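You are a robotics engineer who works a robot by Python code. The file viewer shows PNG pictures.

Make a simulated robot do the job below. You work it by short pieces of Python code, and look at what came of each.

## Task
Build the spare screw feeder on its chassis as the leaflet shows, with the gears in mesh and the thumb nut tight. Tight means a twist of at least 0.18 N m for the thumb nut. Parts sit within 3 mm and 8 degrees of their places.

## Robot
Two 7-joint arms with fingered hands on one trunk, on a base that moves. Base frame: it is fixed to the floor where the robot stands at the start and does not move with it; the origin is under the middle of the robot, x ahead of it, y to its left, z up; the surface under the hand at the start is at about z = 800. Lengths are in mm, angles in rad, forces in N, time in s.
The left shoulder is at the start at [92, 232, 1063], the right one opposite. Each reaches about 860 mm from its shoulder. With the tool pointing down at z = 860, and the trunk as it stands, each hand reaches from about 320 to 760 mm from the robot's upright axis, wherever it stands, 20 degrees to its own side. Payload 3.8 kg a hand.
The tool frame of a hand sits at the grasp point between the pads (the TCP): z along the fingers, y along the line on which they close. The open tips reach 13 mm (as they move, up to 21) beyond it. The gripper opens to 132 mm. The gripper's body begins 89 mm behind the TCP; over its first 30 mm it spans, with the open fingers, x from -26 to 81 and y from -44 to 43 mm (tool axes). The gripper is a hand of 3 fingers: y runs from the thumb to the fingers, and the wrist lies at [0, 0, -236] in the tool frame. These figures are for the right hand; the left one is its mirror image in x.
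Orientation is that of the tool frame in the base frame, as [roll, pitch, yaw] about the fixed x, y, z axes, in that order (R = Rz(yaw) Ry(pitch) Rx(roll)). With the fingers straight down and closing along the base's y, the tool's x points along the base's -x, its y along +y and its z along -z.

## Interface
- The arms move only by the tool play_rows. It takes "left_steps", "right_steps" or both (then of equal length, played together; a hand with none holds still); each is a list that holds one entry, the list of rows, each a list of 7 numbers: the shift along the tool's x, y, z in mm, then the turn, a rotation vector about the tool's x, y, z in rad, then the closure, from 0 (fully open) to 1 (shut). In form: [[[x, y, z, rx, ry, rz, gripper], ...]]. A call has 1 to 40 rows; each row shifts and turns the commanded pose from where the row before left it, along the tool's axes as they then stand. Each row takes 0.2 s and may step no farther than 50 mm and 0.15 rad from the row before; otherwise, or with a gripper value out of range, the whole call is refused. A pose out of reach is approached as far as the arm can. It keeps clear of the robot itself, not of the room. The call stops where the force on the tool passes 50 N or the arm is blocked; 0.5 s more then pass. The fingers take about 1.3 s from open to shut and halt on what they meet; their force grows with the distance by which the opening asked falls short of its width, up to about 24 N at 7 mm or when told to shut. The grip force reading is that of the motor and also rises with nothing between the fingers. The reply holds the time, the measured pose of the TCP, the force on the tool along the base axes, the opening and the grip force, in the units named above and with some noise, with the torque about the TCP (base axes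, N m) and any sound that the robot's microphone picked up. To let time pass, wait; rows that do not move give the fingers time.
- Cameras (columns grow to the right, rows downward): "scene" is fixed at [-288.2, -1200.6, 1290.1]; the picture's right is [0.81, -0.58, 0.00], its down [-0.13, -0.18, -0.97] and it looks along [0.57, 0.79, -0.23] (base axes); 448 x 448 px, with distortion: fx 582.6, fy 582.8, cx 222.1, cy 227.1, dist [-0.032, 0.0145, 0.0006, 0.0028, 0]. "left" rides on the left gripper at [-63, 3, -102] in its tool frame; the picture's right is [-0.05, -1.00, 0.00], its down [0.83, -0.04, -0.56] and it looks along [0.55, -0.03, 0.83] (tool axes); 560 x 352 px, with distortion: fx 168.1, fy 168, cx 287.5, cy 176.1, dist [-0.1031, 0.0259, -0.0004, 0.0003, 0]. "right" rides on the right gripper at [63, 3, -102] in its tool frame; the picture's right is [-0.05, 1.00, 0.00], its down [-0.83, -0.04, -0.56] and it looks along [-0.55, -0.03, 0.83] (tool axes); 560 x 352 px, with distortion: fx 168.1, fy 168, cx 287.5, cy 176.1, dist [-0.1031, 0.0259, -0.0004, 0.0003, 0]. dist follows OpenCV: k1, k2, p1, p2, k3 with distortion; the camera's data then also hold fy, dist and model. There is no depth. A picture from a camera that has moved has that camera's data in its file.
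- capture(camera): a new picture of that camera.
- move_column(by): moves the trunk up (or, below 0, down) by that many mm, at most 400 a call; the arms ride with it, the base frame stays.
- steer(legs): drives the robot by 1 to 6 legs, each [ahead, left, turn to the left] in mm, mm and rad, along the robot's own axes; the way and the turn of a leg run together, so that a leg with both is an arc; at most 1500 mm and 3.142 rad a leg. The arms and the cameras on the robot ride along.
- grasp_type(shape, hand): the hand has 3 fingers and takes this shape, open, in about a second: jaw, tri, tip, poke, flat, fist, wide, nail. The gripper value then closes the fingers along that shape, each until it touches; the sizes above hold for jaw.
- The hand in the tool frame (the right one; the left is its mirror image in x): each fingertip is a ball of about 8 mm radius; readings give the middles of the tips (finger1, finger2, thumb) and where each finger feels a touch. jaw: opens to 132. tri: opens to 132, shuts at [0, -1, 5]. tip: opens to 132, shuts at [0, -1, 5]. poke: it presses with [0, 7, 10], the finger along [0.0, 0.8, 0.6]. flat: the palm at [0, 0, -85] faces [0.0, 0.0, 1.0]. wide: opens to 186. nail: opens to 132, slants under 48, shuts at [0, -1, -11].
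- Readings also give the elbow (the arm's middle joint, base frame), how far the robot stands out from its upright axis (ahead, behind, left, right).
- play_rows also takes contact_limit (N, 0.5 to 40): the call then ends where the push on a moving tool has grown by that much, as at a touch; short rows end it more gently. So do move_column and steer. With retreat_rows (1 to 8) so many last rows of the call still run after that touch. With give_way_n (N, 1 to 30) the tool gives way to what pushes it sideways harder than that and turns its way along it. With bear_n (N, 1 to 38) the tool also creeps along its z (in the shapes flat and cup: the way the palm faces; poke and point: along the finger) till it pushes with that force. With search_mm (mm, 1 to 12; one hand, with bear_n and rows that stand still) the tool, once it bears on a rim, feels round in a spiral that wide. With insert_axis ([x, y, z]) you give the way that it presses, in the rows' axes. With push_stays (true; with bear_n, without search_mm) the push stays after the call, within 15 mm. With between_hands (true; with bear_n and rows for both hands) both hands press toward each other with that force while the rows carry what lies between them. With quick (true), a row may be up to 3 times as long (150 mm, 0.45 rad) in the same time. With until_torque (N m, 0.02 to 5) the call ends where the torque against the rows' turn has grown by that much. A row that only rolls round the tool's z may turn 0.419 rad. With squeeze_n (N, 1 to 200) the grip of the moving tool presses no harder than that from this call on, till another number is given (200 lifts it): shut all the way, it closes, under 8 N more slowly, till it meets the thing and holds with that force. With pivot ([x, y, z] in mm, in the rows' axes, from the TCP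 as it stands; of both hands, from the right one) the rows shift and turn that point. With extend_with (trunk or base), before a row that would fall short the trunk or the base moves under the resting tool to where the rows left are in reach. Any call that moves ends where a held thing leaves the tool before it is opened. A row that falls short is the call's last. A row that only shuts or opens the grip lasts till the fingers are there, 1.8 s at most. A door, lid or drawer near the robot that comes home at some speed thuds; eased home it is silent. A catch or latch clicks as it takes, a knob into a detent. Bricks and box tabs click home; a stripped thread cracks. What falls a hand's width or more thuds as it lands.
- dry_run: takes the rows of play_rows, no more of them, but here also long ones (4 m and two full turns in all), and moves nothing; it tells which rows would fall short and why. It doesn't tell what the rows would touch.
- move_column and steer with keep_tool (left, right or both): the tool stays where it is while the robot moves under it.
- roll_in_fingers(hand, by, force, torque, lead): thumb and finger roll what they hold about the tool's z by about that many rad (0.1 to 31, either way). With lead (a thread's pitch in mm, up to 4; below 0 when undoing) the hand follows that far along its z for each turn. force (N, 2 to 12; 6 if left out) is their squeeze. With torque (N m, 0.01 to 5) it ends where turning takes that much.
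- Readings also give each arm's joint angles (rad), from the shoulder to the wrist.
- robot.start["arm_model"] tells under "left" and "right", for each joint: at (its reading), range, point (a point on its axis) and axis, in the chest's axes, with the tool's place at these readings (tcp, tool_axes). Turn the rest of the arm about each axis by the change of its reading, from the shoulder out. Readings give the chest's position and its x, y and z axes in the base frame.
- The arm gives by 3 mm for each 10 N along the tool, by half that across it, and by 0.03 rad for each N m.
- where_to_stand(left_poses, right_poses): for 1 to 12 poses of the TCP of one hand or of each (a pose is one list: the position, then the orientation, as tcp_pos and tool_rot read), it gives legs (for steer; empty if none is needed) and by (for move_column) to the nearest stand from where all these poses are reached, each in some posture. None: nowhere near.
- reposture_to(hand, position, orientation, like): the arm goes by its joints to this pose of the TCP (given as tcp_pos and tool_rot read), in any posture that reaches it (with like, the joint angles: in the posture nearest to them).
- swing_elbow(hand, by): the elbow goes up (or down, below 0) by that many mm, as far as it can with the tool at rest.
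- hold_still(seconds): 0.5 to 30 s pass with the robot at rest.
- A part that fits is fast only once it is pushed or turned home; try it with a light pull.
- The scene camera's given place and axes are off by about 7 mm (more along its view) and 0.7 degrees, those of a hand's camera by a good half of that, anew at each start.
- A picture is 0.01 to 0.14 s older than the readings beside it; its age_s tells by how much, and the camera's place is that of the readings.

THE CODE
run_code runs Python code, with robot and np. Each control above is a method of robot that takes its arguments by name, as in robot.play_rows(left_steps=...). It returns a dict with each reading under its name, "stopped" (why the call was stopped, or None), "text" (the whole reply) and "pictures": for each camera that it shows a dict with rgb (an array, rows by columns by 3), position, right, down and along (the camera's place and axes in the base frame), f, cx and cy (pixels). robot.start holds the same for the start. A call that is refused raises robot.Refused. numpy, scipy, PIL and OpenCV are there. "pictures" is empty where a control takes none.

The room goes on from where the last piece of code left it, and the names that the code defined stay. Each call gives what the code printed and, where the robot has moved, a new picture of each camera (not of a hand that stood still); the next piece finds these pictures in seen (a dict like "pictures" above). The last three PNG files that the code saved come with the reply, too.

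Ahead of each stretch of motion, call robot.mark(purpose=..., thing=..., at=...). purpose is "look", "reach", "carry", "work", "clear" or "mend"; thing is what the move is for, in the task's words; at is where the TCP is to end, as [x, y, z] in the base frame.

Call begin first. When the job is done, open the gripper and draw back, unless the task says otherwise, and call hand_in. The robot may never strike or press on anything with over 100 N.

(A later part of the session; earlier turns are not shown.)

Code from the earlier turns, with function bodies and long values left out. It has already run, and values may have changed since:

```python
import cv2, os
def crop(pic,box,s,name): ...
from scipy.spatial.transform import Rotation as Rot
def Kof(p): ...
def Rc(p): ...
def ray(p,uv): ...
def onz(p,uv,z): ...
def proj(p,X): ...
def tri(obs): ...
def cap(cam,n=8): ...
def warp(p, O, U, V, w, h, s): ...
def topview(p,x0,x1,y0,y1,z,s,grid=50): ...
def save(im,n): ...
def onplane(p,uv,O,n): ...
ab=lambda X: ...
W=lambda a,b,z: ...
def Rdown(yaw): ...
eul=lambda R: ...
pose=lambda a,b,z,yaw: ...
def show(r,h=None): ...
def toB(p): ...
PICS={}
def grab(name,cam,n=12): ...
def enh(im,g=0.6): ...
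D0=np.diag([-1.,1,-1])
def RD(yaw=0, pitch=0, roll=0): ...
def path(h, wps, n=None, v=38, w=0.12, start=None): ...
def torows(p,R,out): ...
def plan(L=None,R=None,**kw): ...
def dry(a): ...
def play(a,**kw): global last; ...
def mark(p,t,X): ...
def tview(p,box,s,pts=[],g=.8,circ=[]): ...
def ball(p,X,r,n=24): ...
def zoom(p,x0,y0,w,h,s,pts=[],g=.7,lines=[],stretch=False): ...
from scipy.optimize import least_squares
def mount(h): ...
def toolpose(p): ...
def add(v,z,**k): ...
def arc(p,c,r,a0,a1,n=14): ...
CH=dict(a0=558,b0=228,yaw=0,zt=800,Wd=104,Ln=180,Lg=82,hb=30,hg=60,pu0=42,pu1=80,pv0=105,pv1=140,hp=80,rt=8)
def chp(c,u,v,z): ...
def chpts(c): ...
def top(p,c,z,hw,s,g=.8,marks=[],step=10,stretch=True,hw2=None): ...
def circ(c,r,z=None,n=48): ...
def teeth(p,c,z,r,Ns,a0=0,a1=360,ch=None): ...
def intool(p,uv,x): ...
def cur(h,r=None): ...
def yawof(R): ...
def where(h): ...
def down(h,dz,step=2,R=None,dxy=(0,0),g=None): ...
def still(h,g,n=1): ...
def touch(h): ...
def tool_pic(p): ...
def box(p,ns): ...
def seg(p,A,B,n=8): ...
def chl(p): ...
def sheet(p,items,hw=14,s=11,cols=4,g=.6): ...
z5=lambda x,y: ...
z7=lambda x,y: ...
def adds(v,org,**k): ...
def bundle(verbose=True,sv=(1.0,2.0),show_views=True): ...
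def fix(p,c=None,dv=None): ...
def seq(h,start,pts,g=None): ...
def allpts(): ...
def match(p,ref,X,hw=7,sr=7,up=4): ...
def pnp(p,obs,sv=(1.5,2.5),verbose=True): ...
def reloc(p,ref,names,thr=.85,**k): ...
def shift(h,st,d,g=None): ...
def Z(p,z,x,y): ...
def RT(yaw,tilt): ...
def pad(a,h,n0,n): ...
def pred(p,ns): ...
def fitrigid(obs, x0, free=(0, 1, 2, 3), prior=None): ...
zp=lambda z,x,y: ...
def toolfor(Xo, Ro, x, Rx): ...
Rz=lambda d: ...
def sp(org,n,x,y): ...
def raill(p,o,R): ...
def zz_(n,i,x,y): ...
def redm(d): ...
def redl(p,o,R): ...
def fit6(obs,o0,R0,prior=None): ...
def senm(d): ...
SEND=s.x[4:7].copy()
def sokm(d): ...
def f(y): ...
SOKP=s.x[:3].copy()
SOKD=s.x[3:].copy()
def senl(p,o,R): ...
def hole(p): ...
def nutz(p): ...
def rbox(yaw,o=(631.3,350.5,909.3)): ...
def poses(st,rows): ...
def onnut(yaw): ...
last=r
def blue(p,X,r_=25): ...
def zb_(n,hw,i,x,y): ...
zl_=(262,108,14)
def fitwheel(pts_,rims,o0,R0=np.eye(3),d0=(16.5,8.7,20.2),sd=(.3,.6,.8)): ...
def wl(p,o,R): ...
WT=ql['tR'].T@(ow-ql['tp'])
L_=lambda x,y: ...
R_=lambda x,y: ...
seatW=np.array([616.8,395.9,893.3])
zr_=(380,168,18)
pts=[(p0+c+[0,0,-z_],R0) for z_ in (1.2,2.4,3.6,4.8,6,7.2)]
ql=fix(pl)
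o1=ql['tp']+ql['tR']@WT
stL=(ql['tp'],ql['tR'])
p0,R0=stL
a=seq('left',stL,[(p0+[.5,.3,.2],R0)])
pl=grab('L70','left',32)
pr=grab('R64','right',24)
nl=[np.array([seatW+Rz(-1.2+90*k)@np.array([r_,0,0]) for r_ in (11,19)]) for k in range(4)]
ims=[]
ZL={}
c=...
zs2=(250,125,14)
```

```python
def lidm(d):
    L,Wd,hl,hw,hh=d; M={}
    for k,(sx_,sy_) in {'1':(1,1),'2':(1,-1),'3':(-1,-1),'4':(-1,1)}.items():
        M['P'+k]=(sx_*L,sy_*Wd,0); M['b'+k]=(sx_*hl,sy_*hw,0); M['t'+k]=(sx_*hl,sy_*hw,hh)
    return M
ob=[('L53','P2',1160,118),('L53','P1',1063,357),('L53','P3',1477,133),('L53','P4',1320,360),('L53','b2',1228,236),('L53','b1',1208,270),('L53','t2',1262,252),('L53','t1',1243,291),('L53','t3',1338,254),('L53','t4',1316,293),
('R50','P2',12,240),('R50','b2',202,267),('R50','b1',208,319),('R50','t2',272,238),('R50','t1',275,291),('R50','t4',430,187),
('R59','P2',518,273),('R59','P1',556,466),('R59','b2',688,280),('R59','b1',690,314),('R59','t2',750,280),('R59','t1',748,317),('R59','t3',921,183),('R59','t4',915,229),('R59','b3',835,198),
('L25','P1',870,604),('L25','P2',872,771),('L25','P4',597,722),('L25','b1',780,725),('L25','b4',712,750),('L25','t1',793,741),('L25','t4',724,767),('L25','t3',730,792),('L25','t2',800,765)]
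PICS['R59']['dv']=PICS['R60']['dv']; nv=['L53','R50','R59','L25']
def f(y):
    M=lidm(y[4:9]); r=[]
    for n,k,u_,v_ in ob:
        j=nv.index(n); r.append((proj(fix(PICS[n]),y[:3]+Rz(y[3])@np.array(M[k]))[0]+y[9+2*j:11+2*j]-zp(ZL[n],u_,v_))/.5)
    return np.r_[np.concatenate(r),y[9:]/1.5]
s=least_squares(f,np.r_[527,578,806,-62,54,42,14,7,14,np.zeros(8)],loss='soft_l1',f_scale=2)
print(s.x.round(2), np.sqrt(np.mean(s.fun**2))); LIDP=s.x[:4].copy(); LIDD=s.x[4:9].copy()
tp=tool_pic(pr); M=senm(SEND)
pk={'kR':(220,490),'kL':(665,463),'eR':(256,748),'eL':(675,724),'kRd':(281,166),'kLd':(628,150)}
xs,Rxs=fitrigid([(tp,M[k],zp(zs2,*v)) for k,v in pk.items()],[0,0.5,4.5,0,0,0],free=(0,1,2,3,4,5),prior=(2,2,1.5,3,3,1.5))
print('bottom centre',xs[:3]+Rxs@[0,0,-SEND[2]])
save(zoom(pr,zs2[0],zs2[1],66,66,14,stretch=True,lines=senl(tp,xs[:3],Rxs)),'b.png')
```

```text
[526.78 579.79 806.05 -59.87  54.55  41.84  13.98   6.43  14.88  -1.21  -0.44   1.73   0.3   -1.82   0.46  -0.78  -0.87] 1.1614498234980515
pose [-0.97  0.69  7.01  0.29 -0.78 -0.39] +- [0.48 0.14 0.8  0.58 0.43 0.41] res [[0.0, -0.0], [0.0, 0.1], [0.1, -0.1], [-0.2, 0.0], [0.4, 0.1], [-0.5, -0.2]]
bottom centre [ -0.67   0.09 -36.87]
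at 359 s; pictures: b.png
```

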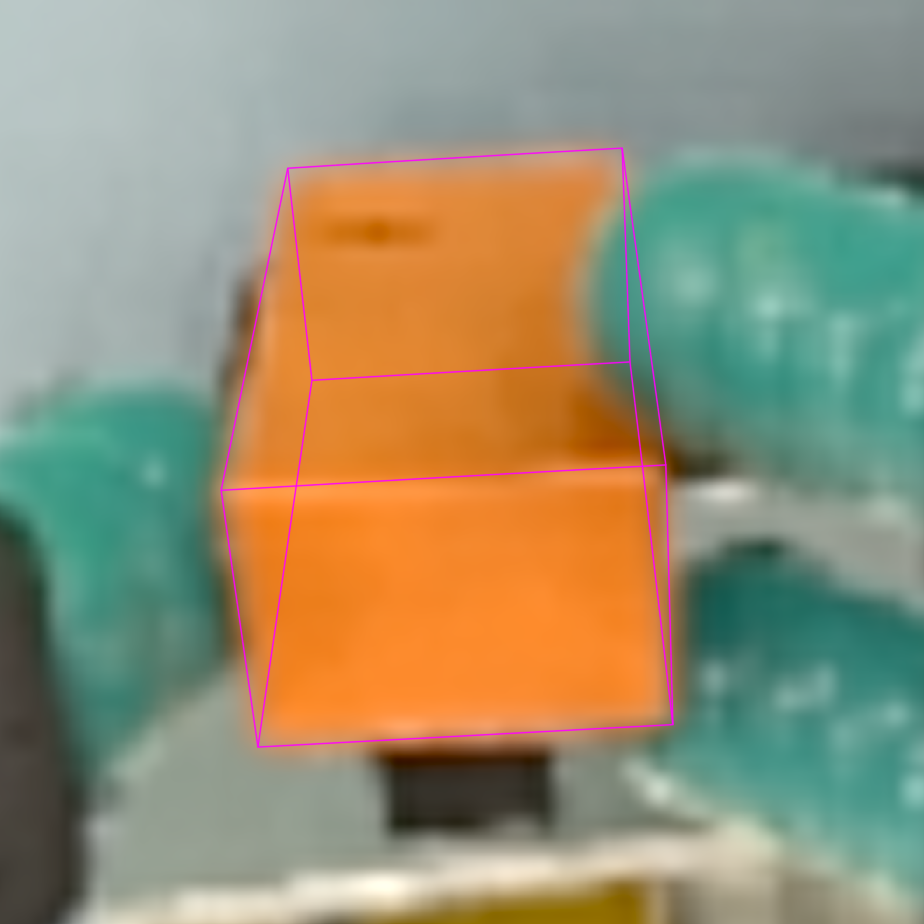

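```python
xs[:3]=[-0.2,0.65,5.6]; xs[5]=0; Rxs=Rz(xs[3])@Rot.from_rotvec(np.radians([xs[4],-0.1,0])).as_matrix()
stL=cur('left'); stR=cur('right'); p0,R0=stL
RLd=RD(LIDP[3]); hL=np.r_[LIDP[:2],848]
wL=[(p0-R0[:,2]*7,R0,.85),(p0+[-3,3,30],RD(-97),.83),((590,470,945),RD(-82),.8),((540,560,892),RD(-65),.77),(hL,RLd,.77)]
tS,RS_=toolfor([SOKP[0],SOKP[1],868.5+4+SEND[2]],Rz(CH['yaw']),xs,Rxs); print(tS,yawof(RS_),RS_[:,2])
wR=[((527,330,941),RD(-5)),((552,383,932),RD(-2)),(tS+[-2,-.5,7],RS_),(tS,RS_)]
rL=path('left',wL,start=stL,v=30); rR=path('right',wR,start=stR,v=28)
n=max(len(rL),len(rR)+3); rL=path('left',wL,start=stL,n=n-1); rL=rL+[[0,0,0,0,0,0,.77]]*(n-len(rL)); rR=path('right',wR,start=stR,n=n-3); rR=[[0,0,0,0,0,0,1.0]]*(n-len(rR))+rR
a={'left':rL,'right':rR}; dry(a)
for (pL,_,_),(pR,_,_) in zip(poses(stL,rL),poses(stR,rR)): print(pL.round(),pR.round())
```

```text
[579.46 396.36 910.77] -1.4659348647182657 [-0.    0.01 -1.  ]
dry: 11 rows; every row is in reach
left fingertips at the last pose, as now bent (base frame): [[686.0, 408.0, 845.0], [680.0, 431.0, 845.0], [648.0, 411.0, 846.0]]
right fingertips at the last pose, as now bent (base frame): [[658.0, 244.0, 905.0], [681.0, 237.0, 906.0], [660.0, 209.0, 906.0]]
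[611. 396. 927.] [522. 262. 941.]
[609. 399. 946.] [522. 262. 941.]
[603. 422. 946.] [522. 262. 941.]
[594. 458. 945.] [522. 275. 941.]
[582. 489. 942.] [524. 298. 941.]
[566. 518. 928.] [526. 324. 941.]
[549. 545. 908.] [532. 349. 940.]
[537. 565. 885.] [544. 374. 935.]
[530. 575. 862.] [563. 390. 927.]
[527. 580. 848.] [578. 396. 917.]
[527. 580. 848.] [579. 396. 911.]
at 359 s; pictures: scene
```

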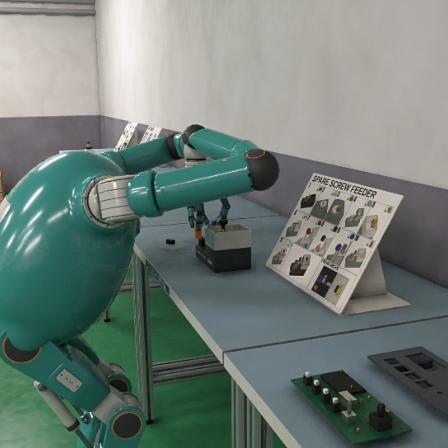

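```python
mark('carry','orange sensor',(tS[0],tS[1],897))
r=play(a); where('left'); where('right'); touch('right')
pl=grab('L71','left',24); pr=grab('R65','right',32)
A=allpts(); SM_=sokm(SOKD)
for k,v in SM_.items(): A['s_'+k]=SOKP+Rz(CH['yaw'])@np.array(v)
def sokl(p): 
    E=[('FL','FR'),('FR','BR'),('BR','BL'),('BL','FL'),('FL','FLd'),('FR','FRd'),('FLd','FRd')]
    return [seg(p,A['s_'+a_],A['s_'+b_]) for a_,b_ in E]
it={k:proj(fix(pr),A[k])[0] for k in ['tFL','bFL','hFL','hFR','gFL','s_FL','s_FR','nuth']}
im,O65=sheet(pr,it,hw=12,s=13); save(im,'a.png')
save(zoom(pr,245,105,80,90,11,stretch=True,g=.55,lines=sokl(pr)),'b.png')
def lidl(p,o,R):
    M=lidm(LIDD); E=[(c+str(i+1),c+str((i+1)%4+1)) for c in 'Pt' for i in range(4)]
    return [seg(p,o+R@np.array(M[a_]),o+R@np.array(M[b_])) for a_,b_ in E]
zd=(210,70,7); save(zoom(pl,zd[0],zd[1],160,150,7,stretch=True,g=.8,lines=lidl(pl,LIDP[:3],Rz(LIDP[3]))),'c.png')
```

```text
stopped: None
left ab [527.78 579.12 850.3 ] F [0.1  0.03 0.3 ] T [-0.012, 0.007, 0.02] w 29.9 gf 0.2 q [1.51, 1.61, -0.64, 2.51, -1.3, 1.65, -1.29]
right ab [578.44 396.31 910.2 ] F [-0.92 -0.05  0.5 ] T [-0.003, -0.063, 0.0] w 17.6 gf 12.0 q [2.28, 0.6, -1.18, 1.82, 1.82, -1.69, 0.22]
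['clock: 361.7', "left joints allow a turn about the tool's z of: [1.745, -4.189]", "right joints allow a turn about the tool's z of: [2.793, -3.142]"]
left tcp [527.61 581.16 850.45] yaw -60.07 z axis [0.0051, 0.006, -1.0] tips [[-12.0, 23.1, 4.5], [11.5, 23.0, 4.3], [-0.3, -24.7, 5.3]]
right tcp [578.19 395.91 910.4 ] yaw -1.25 z axis [-0.0025, 0.0105, -0.9999] tips [[11.2, 16.2, 5.3], [-11.1, 15.7, 3.6], [-0.3, -17.6, 3.8]]
['right_touch: [[6.4, 11.6, 5.4], [-8.7, 11.9, 4.3], [0.0, -10.4, 4.5]]']
at 362 s; pictures: scene, right, left, a.png, b.png, c.png
```

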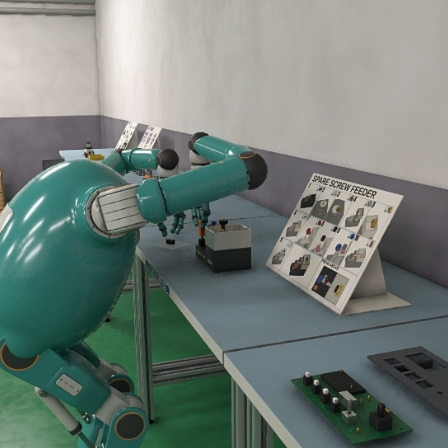

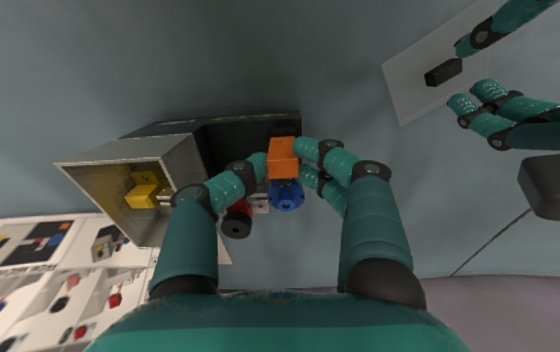

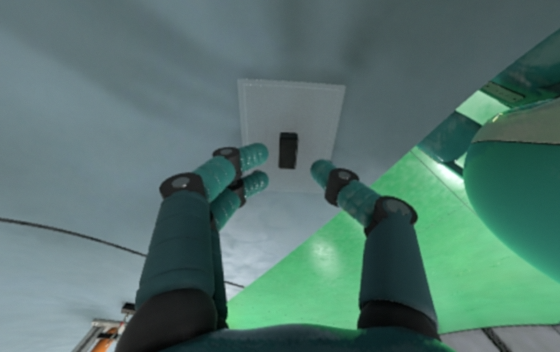

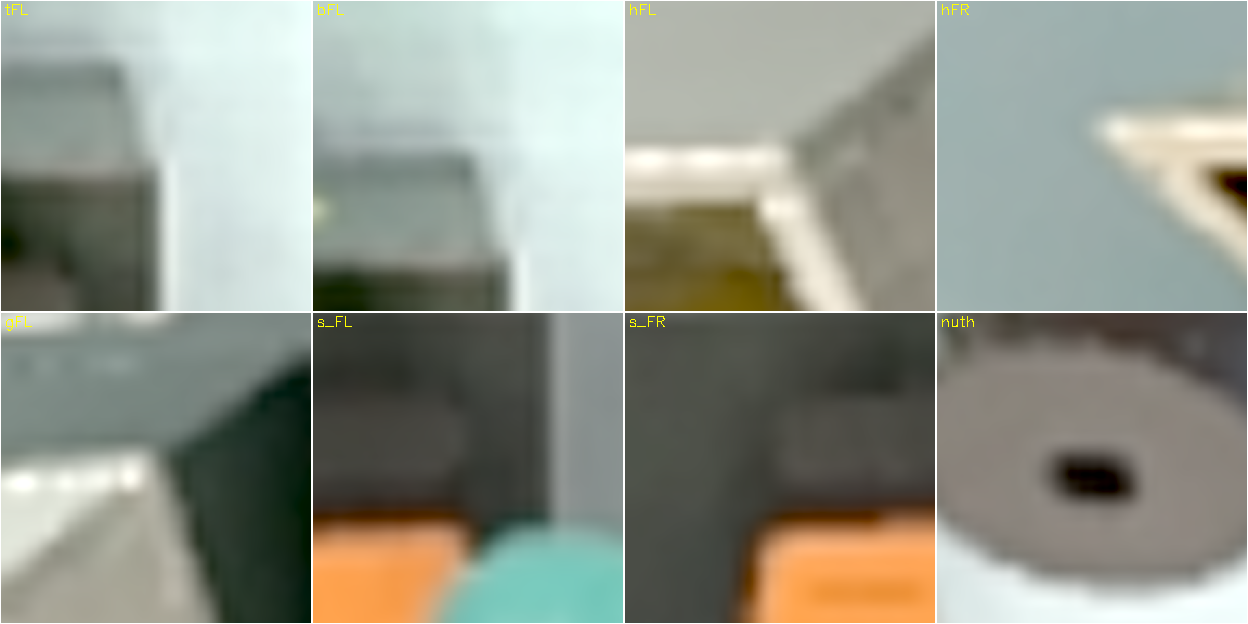

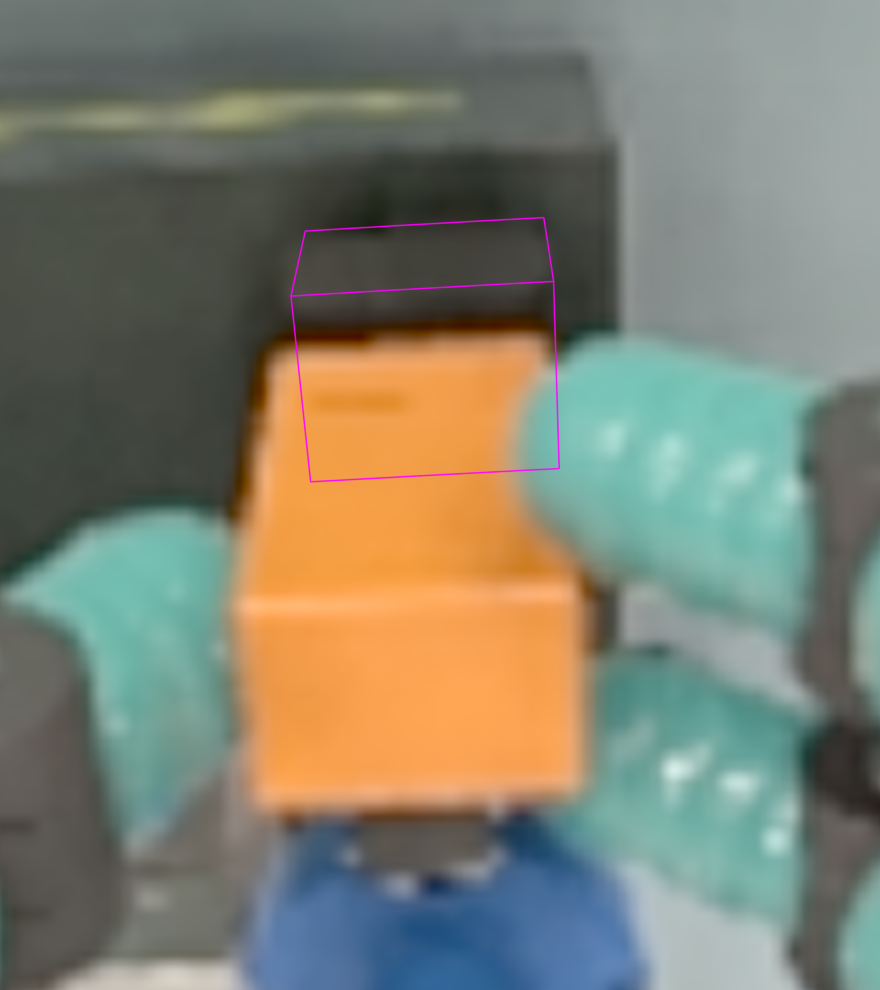

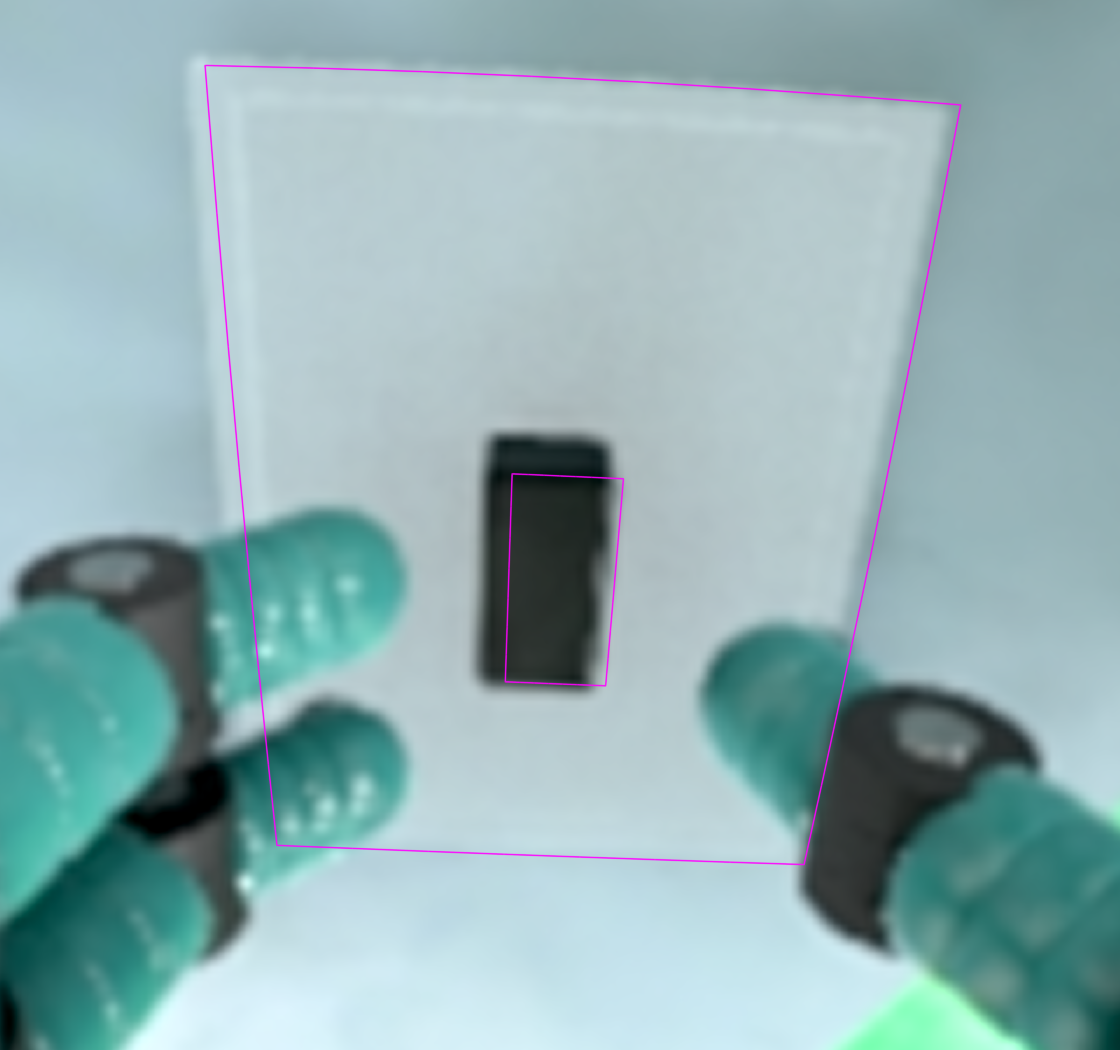

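```python
pnp(pr,[(A['tFL'],sp(O65,'tFL',160,172)),(A['bFL'],sp(O65,'bFL',472,152)),(A['hFL'],sp(O65,'hFL',790,146)),(A['hFR'],sp(O65,'hFR',1090,117)),(A['nuth']+[.4,0,0],sp(O65,'nuth',1092,477))])
def dark(p,x0,y0,w,h,s,lo=None,hi=None,lines=[]):
    f=p['rgbf'].mean(2); sub=f[y0:y0+h,x0:x0+w]; lo=np.percentile(sub,3) if lo is None else lo; hi=np.percentile(sub,55) if hi is None else hi
    q=dict(p); q['rgbf']=np.repeat(np.clip((f-lo)/(hi-lo),0,1)[...,None]*255,3,2); return zoom(q,x0,y0,w,h,s,g=1,lines=lines)
save(np.hstack([dark(pr,262,116,42,30,16),dark(pr,262,116,42,30,16,lines=sokl(pr))]),'a.png')
qr=fix(pr); T=qr['tR']@D0; oS=qr['tp']+T@xs[:3]; RSn_=T@Rxs; print('sensor bottom',oS+RSn_@[0,0,-SEND[2]],'socket',SOKP,'axes',RSn_.T.round(3).tolist())
M=lidm(LIDD)
pk={'P1':(192,57),'P2':(955,101),'b1':(487,434),'b2':(608,437),'t4':(476,688),'t3':(596,694)}
LIDD[3]=7.0; M=lidm(LIDD)
xl,Rxl=fitrigid([(pl,M[k],zp(zd,*v)) for k,v in pk.items()],LIDP,free=(0,1,2,3),prior=(5,5,1,5))
ql=fix(pl); print((ql['tR']@D0).T@(xl[:3]-ql['tp']),xl[3]-yawof(ql['tR']))
```

```text
dv [-0.12 -0.28  0.06 -2.31  1.89  6.37] res [[-0.2, -0.8], [0.6, 0.4], [0.1, -0.0], [-0.1, 1.4], [-0.2, -0.8]] 
 tcp [578.07 395.63 910.46] yaw -0.89 [-0.0044, 0.0082, -1.0]
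sensor bottom [577.78 396.   872.18] socket [579.28 396.94 858.71] axes [[1.0, -0.01, -0.003], [0.01, 1.0, -0.006], [0.003, 0.006, 1.0]]
pose [528.75 580.42 808.39 -60.53   0.     0.  ] +- [0.2  0.19 0.51 0.25] res [[-0.9, -0.0], [-0.1, 0.7], [1.1, -0.3], [-0.1, 0.2], [0.9, -0.2], [-0.4, -0.3]]
[  1.33   0.31 -42.06] -0.4671900057559597
at 362 s; pictures: a.png
```

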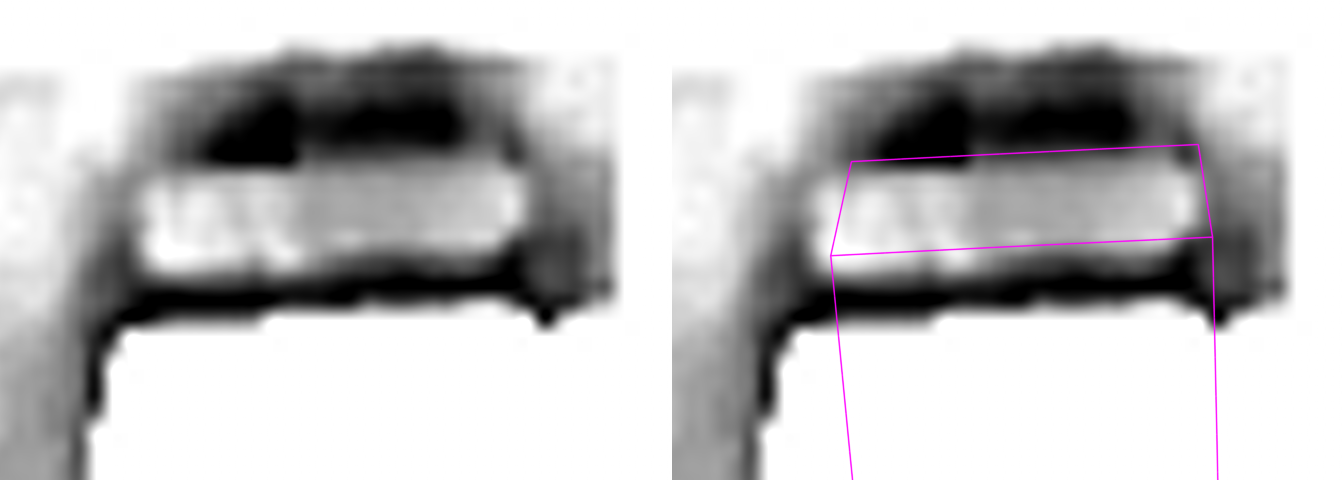

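```python
stR=(qr['tp'],qr['tR']); stL=(ql['tp'],ql['tR'])
Q=Rz(-.5); tR_=qr['tp']+[1.55,.4,-1.7]
RLd=RD(xl[3]); tL=np.r_[xl[:2],829.5]+Rz(xl[3])@np.array([0,.4,0])
a={}
a.update(seq('right',stR,[(stR[0]+(tR_-stR[0])*f_,Q@stR[1]) for f_ in (.6,1,1)]))
a.update(seq('left',stL,[(stL[0]+(tL-stL[0])*np.array([f_,f_,g_]),RLd) for f_,g_ in ((.8,.4),(1,.85),(1,1))],g=.82))
r=play(a)
pl=grab('L72','left',24); pr=grab('R66','right',32)
reloc(pr,PICS['R65'],['tFL','bFL','hFL','hFR','nuth','gFL','bFR'],thr=.8)
qr=fix(pr); T=qr['tR']@D0; oS=qr['tp']+T@xs[:3]; RSn_=T@Rxs; print('sensor bottom',oS+RSn_@[0,0,-SEND[2]],'socket',SOKP,'axes',RSn_.T.round(3).tolist())
save(np.hstack([dark(pr,262,116,42,30,16),dark(pr,262,116,42,30,16,lines=sokl(pr))]),'a.png')
tl_=tool_pic(pl); f_=np.array(last['left_fingertips']); zt=xl[2]+LIDD[4]-fix(pl)['tp'][2]; print(zt)
save(top(tl_,(0,0),zt,30,14,g=.6,marks=[[(0,0)],[(14,7),(14,-7),(-14,-7),(-14,7)]]+[circ((-t[0],t[1],0),8) for t in f_]),'b.png')
```

```text
stopped: None
left ab [530.6  579.08 828.8 ] F [-0.4  0.3 -1.2] T [-0.014, -0.025, -0.01] w 23.7 gf 0.0 q [1.45, 1.6, -0.67, 2.52, -1.38, 1.61, -1.3]
right ab [581.   397.55 911.  ] F [ 0.79 -0.61  0.1 ] T [-0.027, 0.023, 0.01] w 17.6 gf 12.3 q [2.28, 0.59, -1.18, 1.81, 1.82, -1.68, 0.22]
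['clock: 362.8', "left joints allow a turn about the tool's z of: [1.745, -4.189]", "right joints allow a turn about the tool's z of: [3.142, -3.142]"]
[('tFL', 0.98), ('bFL', 0.98), ('hFL', 0.96), ('hFR', 0.89), ('nuth', 1.0), ('gFL', 0.99), ('bFR', 0.98)]
dv [ 1.26 -1.72 -1.15 -2.04  0.81  3.72] res [[-0.1, 0.0], [-0.4, -0.4], [0.1, 0.1], [-0.1, 0.1], [0.2, -0.1], [0.0, 0.0], [0.3, 0.1]] 
 tcp [580.39 396.47 909.16] yaw -1.54 [-0.0045, 0.0098, -0.9999]
sensor bottom [580.1  396.9  870.89] socket [579.28 396.94 858.71] axes [[1.0, -0.022, -0.003], [0.022, 1.0, -0.004], [0.003, 0.004, 1.0]]
-3.7681676224610783
at 363 s; pictures: scene, left, a.png, b.png
```

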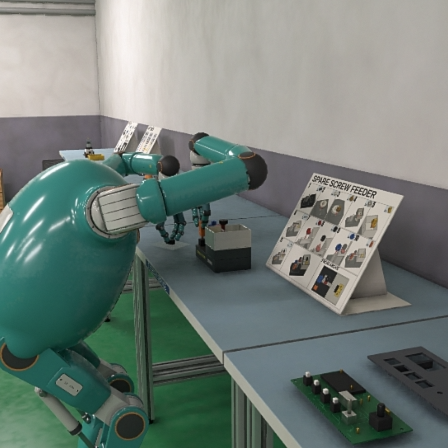

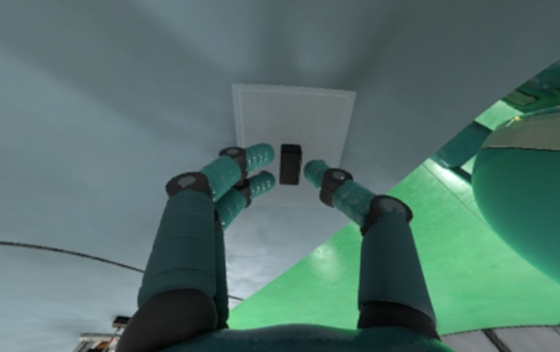

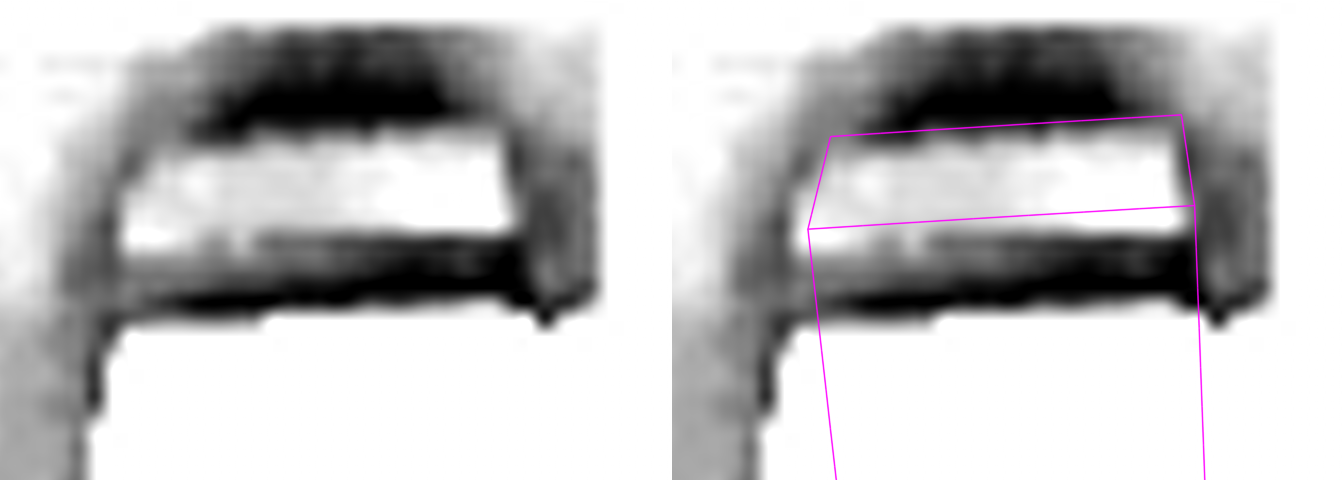

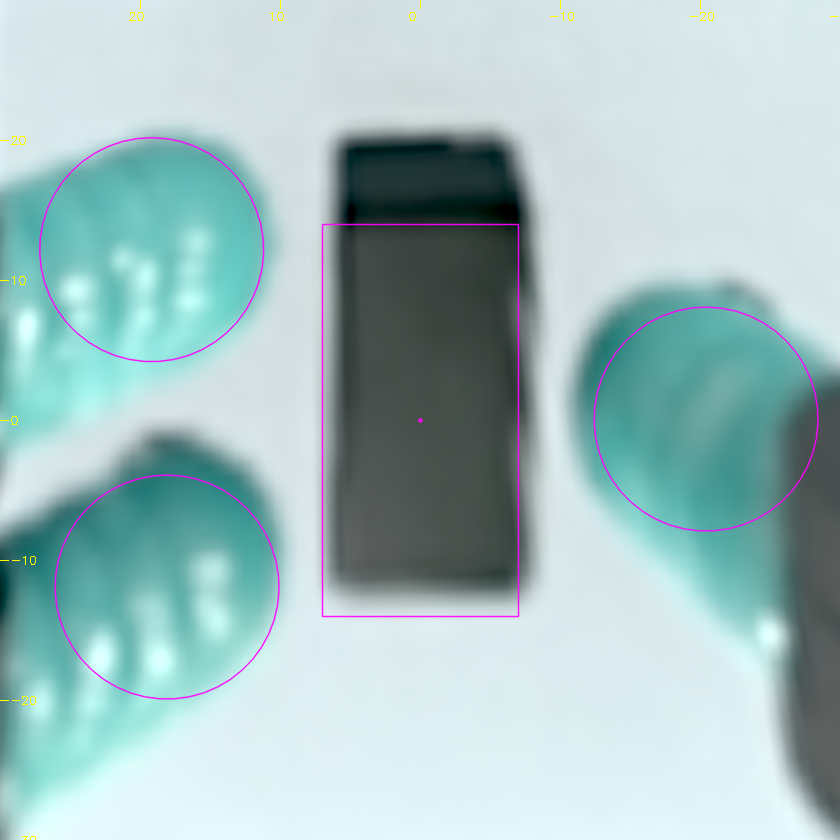

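```python
where('right'); where('left')
print(xs,Rxs,SOKP,SEND,LIDD,xl)
```

```text
right tcp [579.13 398.2  910.31] yaw -1.76 z axis [-0.0037, 0.0119, -0.9999] tips [[11.2, 16.2, 5.3], [-11.1, 15.7, 3.6], [-0.3, -17.6, 3.8]]
left tcp [529.6  579.51 827.03] yaw -60.03 z axis [0.0036, -0.0027, -1.0] tips [[-12.2, 19.2, 5.8], [11.9, 18.1, 5.7], [-0.1, -20.4, 4.2]]
[-0.2   0.65  5.6   0.29 -0.78  0.  ] [[ 1.   -0.01 -0.  ]
 [ 0.01  1.    0.01]
 [ 0.   -0.01  1.  ]] [579.28 396.94 858.71] [ 7.49 10.7  43.88] [54.55 41.84 13.98  7.   14.88] [528.75 580.42 808.39 -60.53   0.     0.  ]
at 363 s; pictures: none, as the robot has not moved
```

```python
st=cur('right'); p0,R0=st
mark('carry','orange sensor',[580,396,897])
pts=[(p0+[-.4,-.6,-1.0],R0)]+[(p0+[-.4,-.6,-d],R0) for d in (2,3,4.5,6,7.5,9,10.5,12,13,14,15)]
r=play(seq('right',st,pts),contact_limit=4)
print(r['stopped']); p1,_=where('right'); print(p1-p0); touch('right')
```

```text
stopped: stopped in row 6 (right hand): the force on the tool changed by as much as was asked; the commanded pose now lies on the row's line, as far along as the tool got
right ab [578.28 396.89 904.9 ] F [-0.64  0.44  0.  ] T [0.029, 0.008, -0.04] w 18.2 gf 12.3 q [2.27, 0.59, -1.18, 1.82, 1.81, -1.68, 0.22]
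['clock: 364.6', "right joints allow a turn about the tool's z of: [3.142, -3.142]", "stopped in row 6 (right hand): the force on the tool changed by as much as was asked; the commanded pose now lies on the row's line, as far along as the tool got"]
stopped in row 6 (right hand): the force on the tool changed by as much as was asked; the commanded pose now lies on the row's line, as far along as the tool got
right tcp [580.9  396.04 905.75] yaw -1.72 z axis [-0.003, 0.0131, -0.9999] tips [[11.2, 16.2, 5.3], [-11.1, 15.7, 3.6], [0.1, -16.4, 4.5]]
[ 1.77 -2.16 -4.56]
['right_touch: [[7.3, 12.1, 4.8], [-9.2, 11.3, 3.6], [0.4, -9.6, 3.9]]']
at 365 s; pictures: scene, right
```

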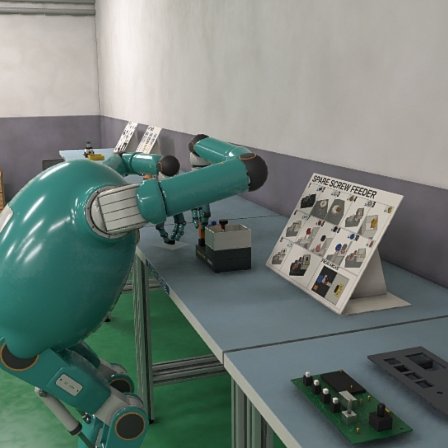

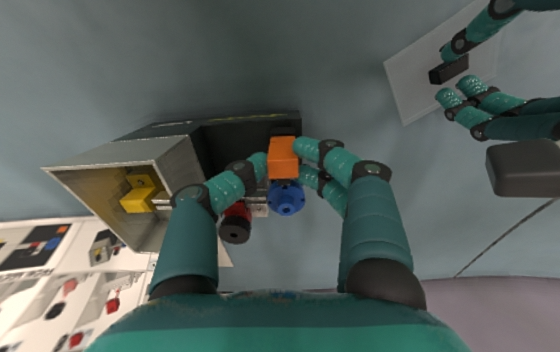

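```python
pr=grab('R67','right',16)
tp,tR=reloc(pr,PICS['R66'],['tFL','bFL','hFL','hFR','nuth','gFL','bFR'])
qr=fix(pr)
T=tR@D0.T
o=tp+T@xs[:3]; Ro=T@Rxs
print('sensor o',o,'bottom',o+Ro@[0,0,-SEND[2]], np.round(Ro,3))
im=zoom(pr,250,110,80,110,9,lines=senl(qr,o,Ro)+sokl(qr))
im2=zoom(pr,250,110,80,110,9)
im3=zoom(PICS['R66'],250,110,80,110,9)
save(np.hstack([im,im2]),'a.png'); save(np.hstack([dark(PICS['R66'],255,105,60,50,12),dark(pr,255,105,60,50,12)]),'b.png')
```

```text
[('tFL', 0.99), ('bFL', 0.98), ('hFL', 0.96), ('hFR', 0.91), ('nuth', 0.99), ('gFL', 0.99), ('bFR', 0.97)]
dv [-1.41 -0.09 -0.78  0.01  1.62  2.62] res [[-0.5, -1.0], [0.2, 0.5], [0.1, 0.1], [-0.1, 0.4], [0.1, -0.2], [-0.2, 0.1], [1.4, -0.5]] 
 tcp [579.49 395.95 904.98] yaw -1.57 [-0.0047, 0.0131, -0.9999]
sensor o [579.33 396.53 910.58] bottom [579.19 396.5  866.7 ] [[ 1.    0.02  0.  ]
 [-0.02  1.    0.  ]
 [-0.   -0.    1.  ]]
at 365 s; pictures: a.png, b.png
```

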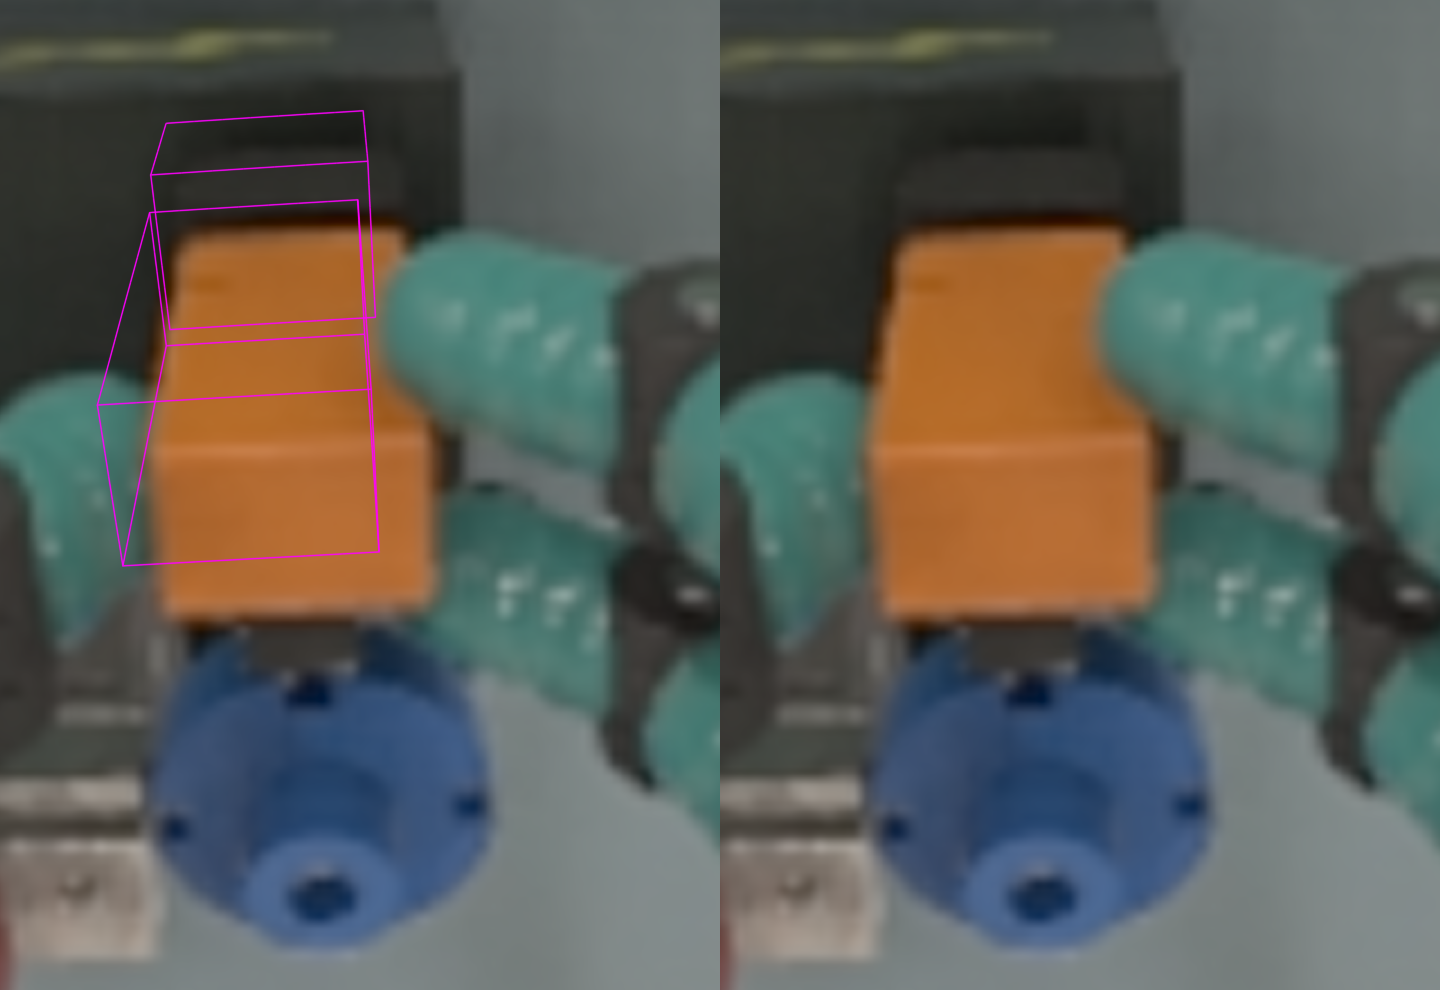

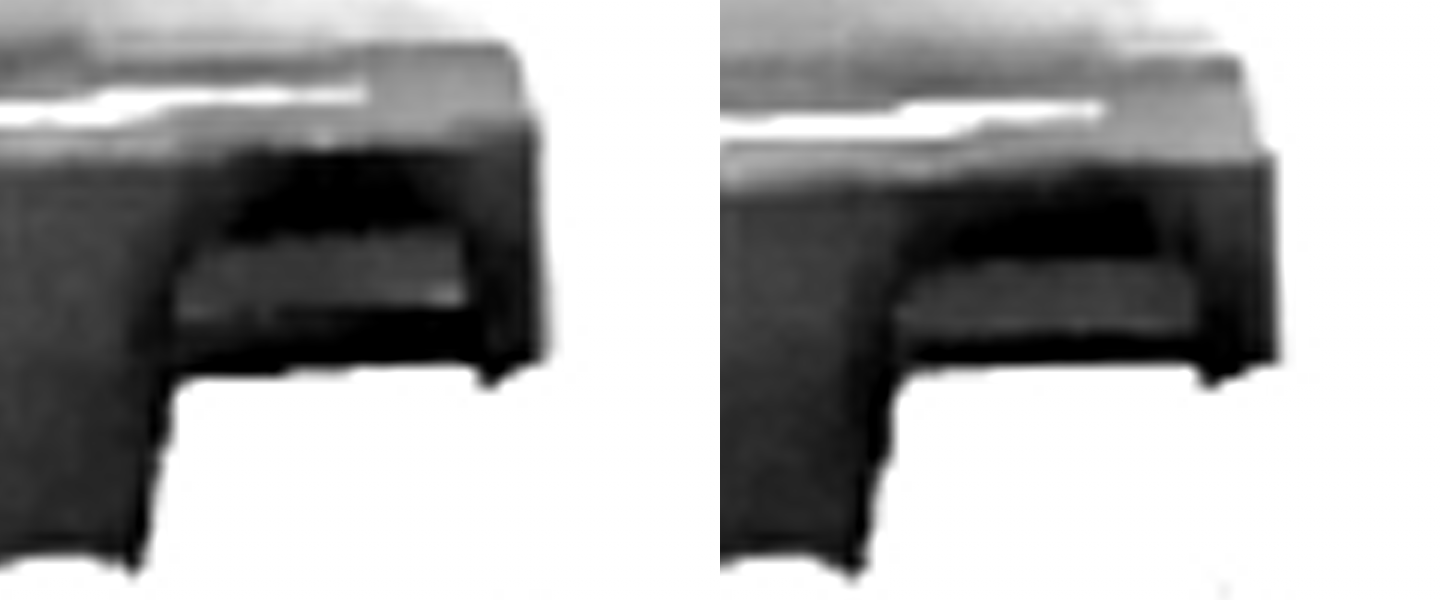

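```python
im=zoom(pr,250,110,80,110,9,lines=senl(pr,o,Ro)+sokl(pr))
p6=PICS['R66']; q6=fix(p6); T6=q6['tR']@D0.T; o6=q6['tp']+T6@xs[:3]
im3=zoom(p6,250,110,80,110,9,lines=senl(p6,o6,T6@Rxs)+sokl(p6))
save(np.hstack([im3,im]),'a.png')
print({k:A[k] for k in A if k.startswith('s_')})
```

```text
{'s_BL': array([588.5 , 408.36, 858.71]), 's_BLd': array([588.5 , 408.36, 839.53]), 's_bBL': array([581.93, 403.2 , 868.5 ]), 's_BR': array([588.02, 385.15, 858.71]), 's_BRd': array([588.02, 385.15, 839.53]), 's_bBR': array([581.67, 390.57, 868.5 ]), 's_FL': array([570.54, 408.73, 858.71]), 's_FLd': array([570.54, 408.73, 839.53]), 's_bFL': array([576.89, 403.31, 868.5 ]), 's_FR': array([570.07, 385.52, 858.71]), 's_FRd': array([570.07, 385.52, 839.53]), 's_bFR': array([576.63, 390.67, 868.5 ])}
at 365 s; pictures: a.png
```

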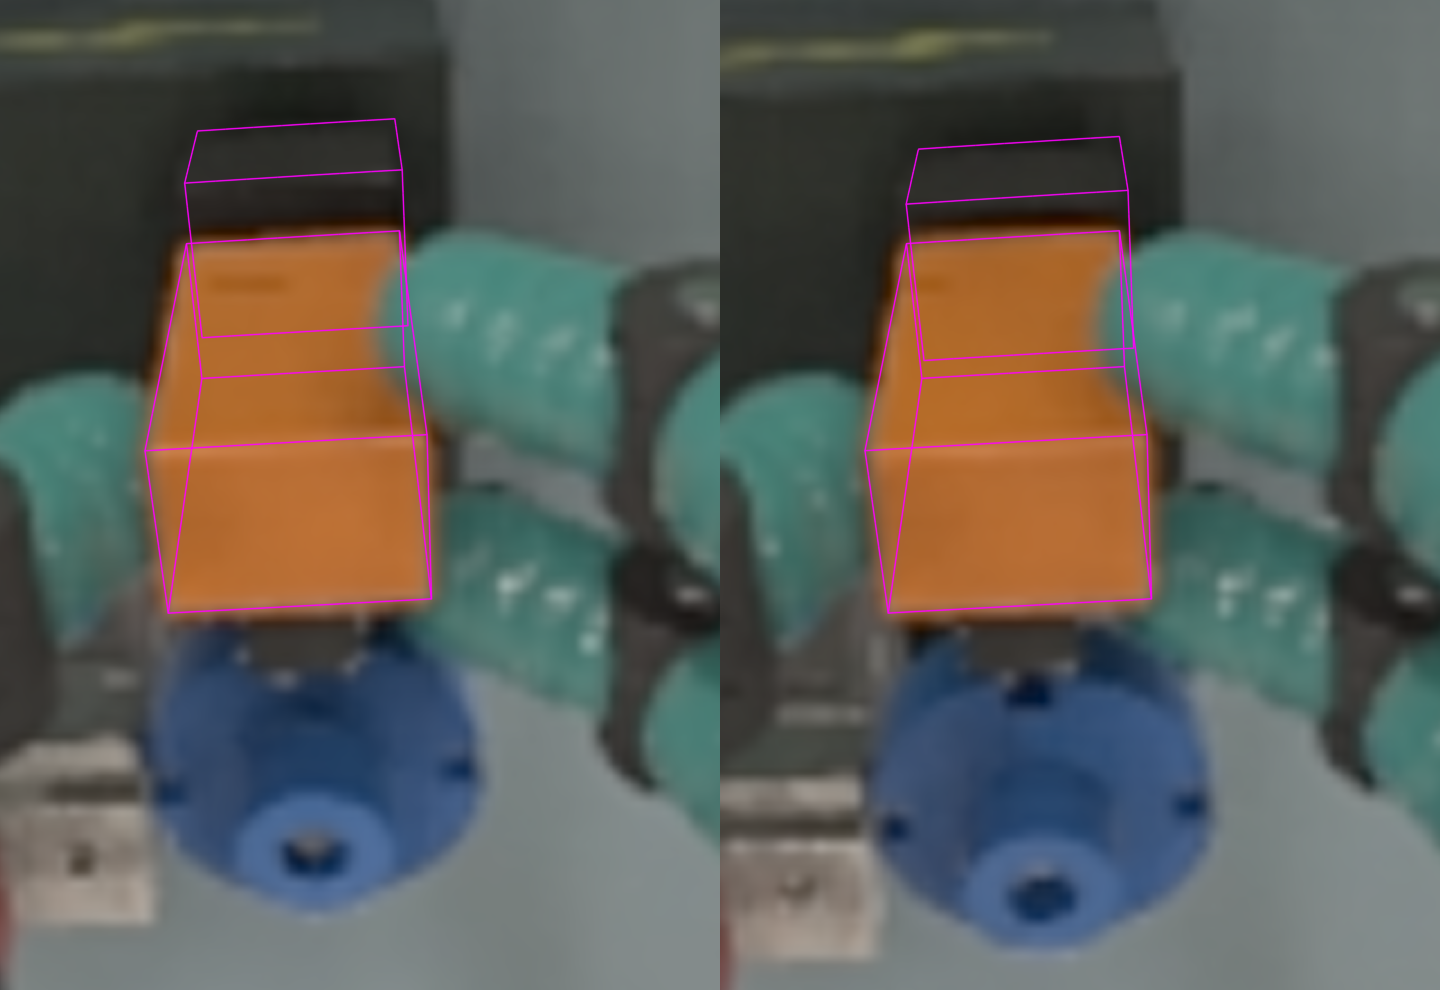

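```python
st=cur('right'); p0,R0=st
mark('work','orange sensor',[579.5,396,897])
r=play(still('right',1.0,4),bear_n=12,search_mm=3,squeeze_n=16)
print(r['stopped']); p1,_=where('right'); print(p1-p0); touch('right')
pr=grab('R68','right',16)
tp,tR=reloc(pr,PICS['R67'],['tFL','bFL','hFL','hFR','nuth','gFL','bFR'])
T=tR@D0.T; o=tp+T@xs[:3]; Ro=T@Rxs
print('sensor o',o,'bottom',o+Ro@[0,0,-SEND[2]], np.round(Ro,3))
save(np.hstack([zoom(pr,250,110,80,110,9,lines=senl(pr,o,Ro)+sokl(pr)),zoom(pr,250,110,80,110,9)]),'a.png')
```

```text
stopped: stopped in row 4 (right hand): it sank and bears again, or is held from two sides; the commanded pose is now the measured one
right ab [579.26 396.34 898.  ] F [0.04 0.22 2.1 ] T [-0.01, -0.003, 0.0] w 18.6 gf 15.4 q [2.25, 0.59, -1.18, 1.84, 1.79, -1.67, 0.23]
['clock: 370.4', "right joints allow a turn about the tool's z of: [3.142, -3.142]", 'the right tool went since the first touch: [-0.6, -0.1, -5.3]', 'heard: snap', 'stopped in row 4 (right hand): it sank and bears again, or is held from two sides; the commanded pose is now the measured one']
stopped in row 4 (right hand): it sank and bears again, or is held from two sides; the commanded pose is now the measured one
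right tcp [577.69 396.01 897.92] yaw -1.85 z axis [-0.0001, 0.0157, -0.9999] tips [[11.2, 16.2, 5.3], [-11.1, 15.7, 3.6], [0.2, -15.8, 3.3]]
[-3.21 -0.03 -7.83]
['right_touch: [[7.1, 11.7, 5.1], [-8.9, 12.3, 3.8], [-0.1, -9.8, 3.2]]']
[('tFL', 0.99), ('bFL', 0.99), ('hFL', 0.94), ('hFR', 0.97), ('nuth', 0.99), ('gFL', 0.98), ('bFR', 0.97)]
dv [ 1.85 -0.14  0.06 -1.42  0.56  1.88] res [[0.2, 0.4], [0.2, -0.1], [-0.2, -0.1], [0.1, 0.2], [0.1, -0.3], [-0.0, -0.2], [-0.7, 0.3]] 
 tcp [579.54 395.86 897.98] yaw -1.74 [-0.0007, 0.0142, -0.9999]
sensor o [579.36 396.44 903.59] bottom [579.39 396.46 859.71] [[ 1.    0.03 -0.  ]
 [-0.03  1.   -0.  ]
 [ 0.    0.    1.  ]]
at 370 s; pictures: scene, right, a.png
```

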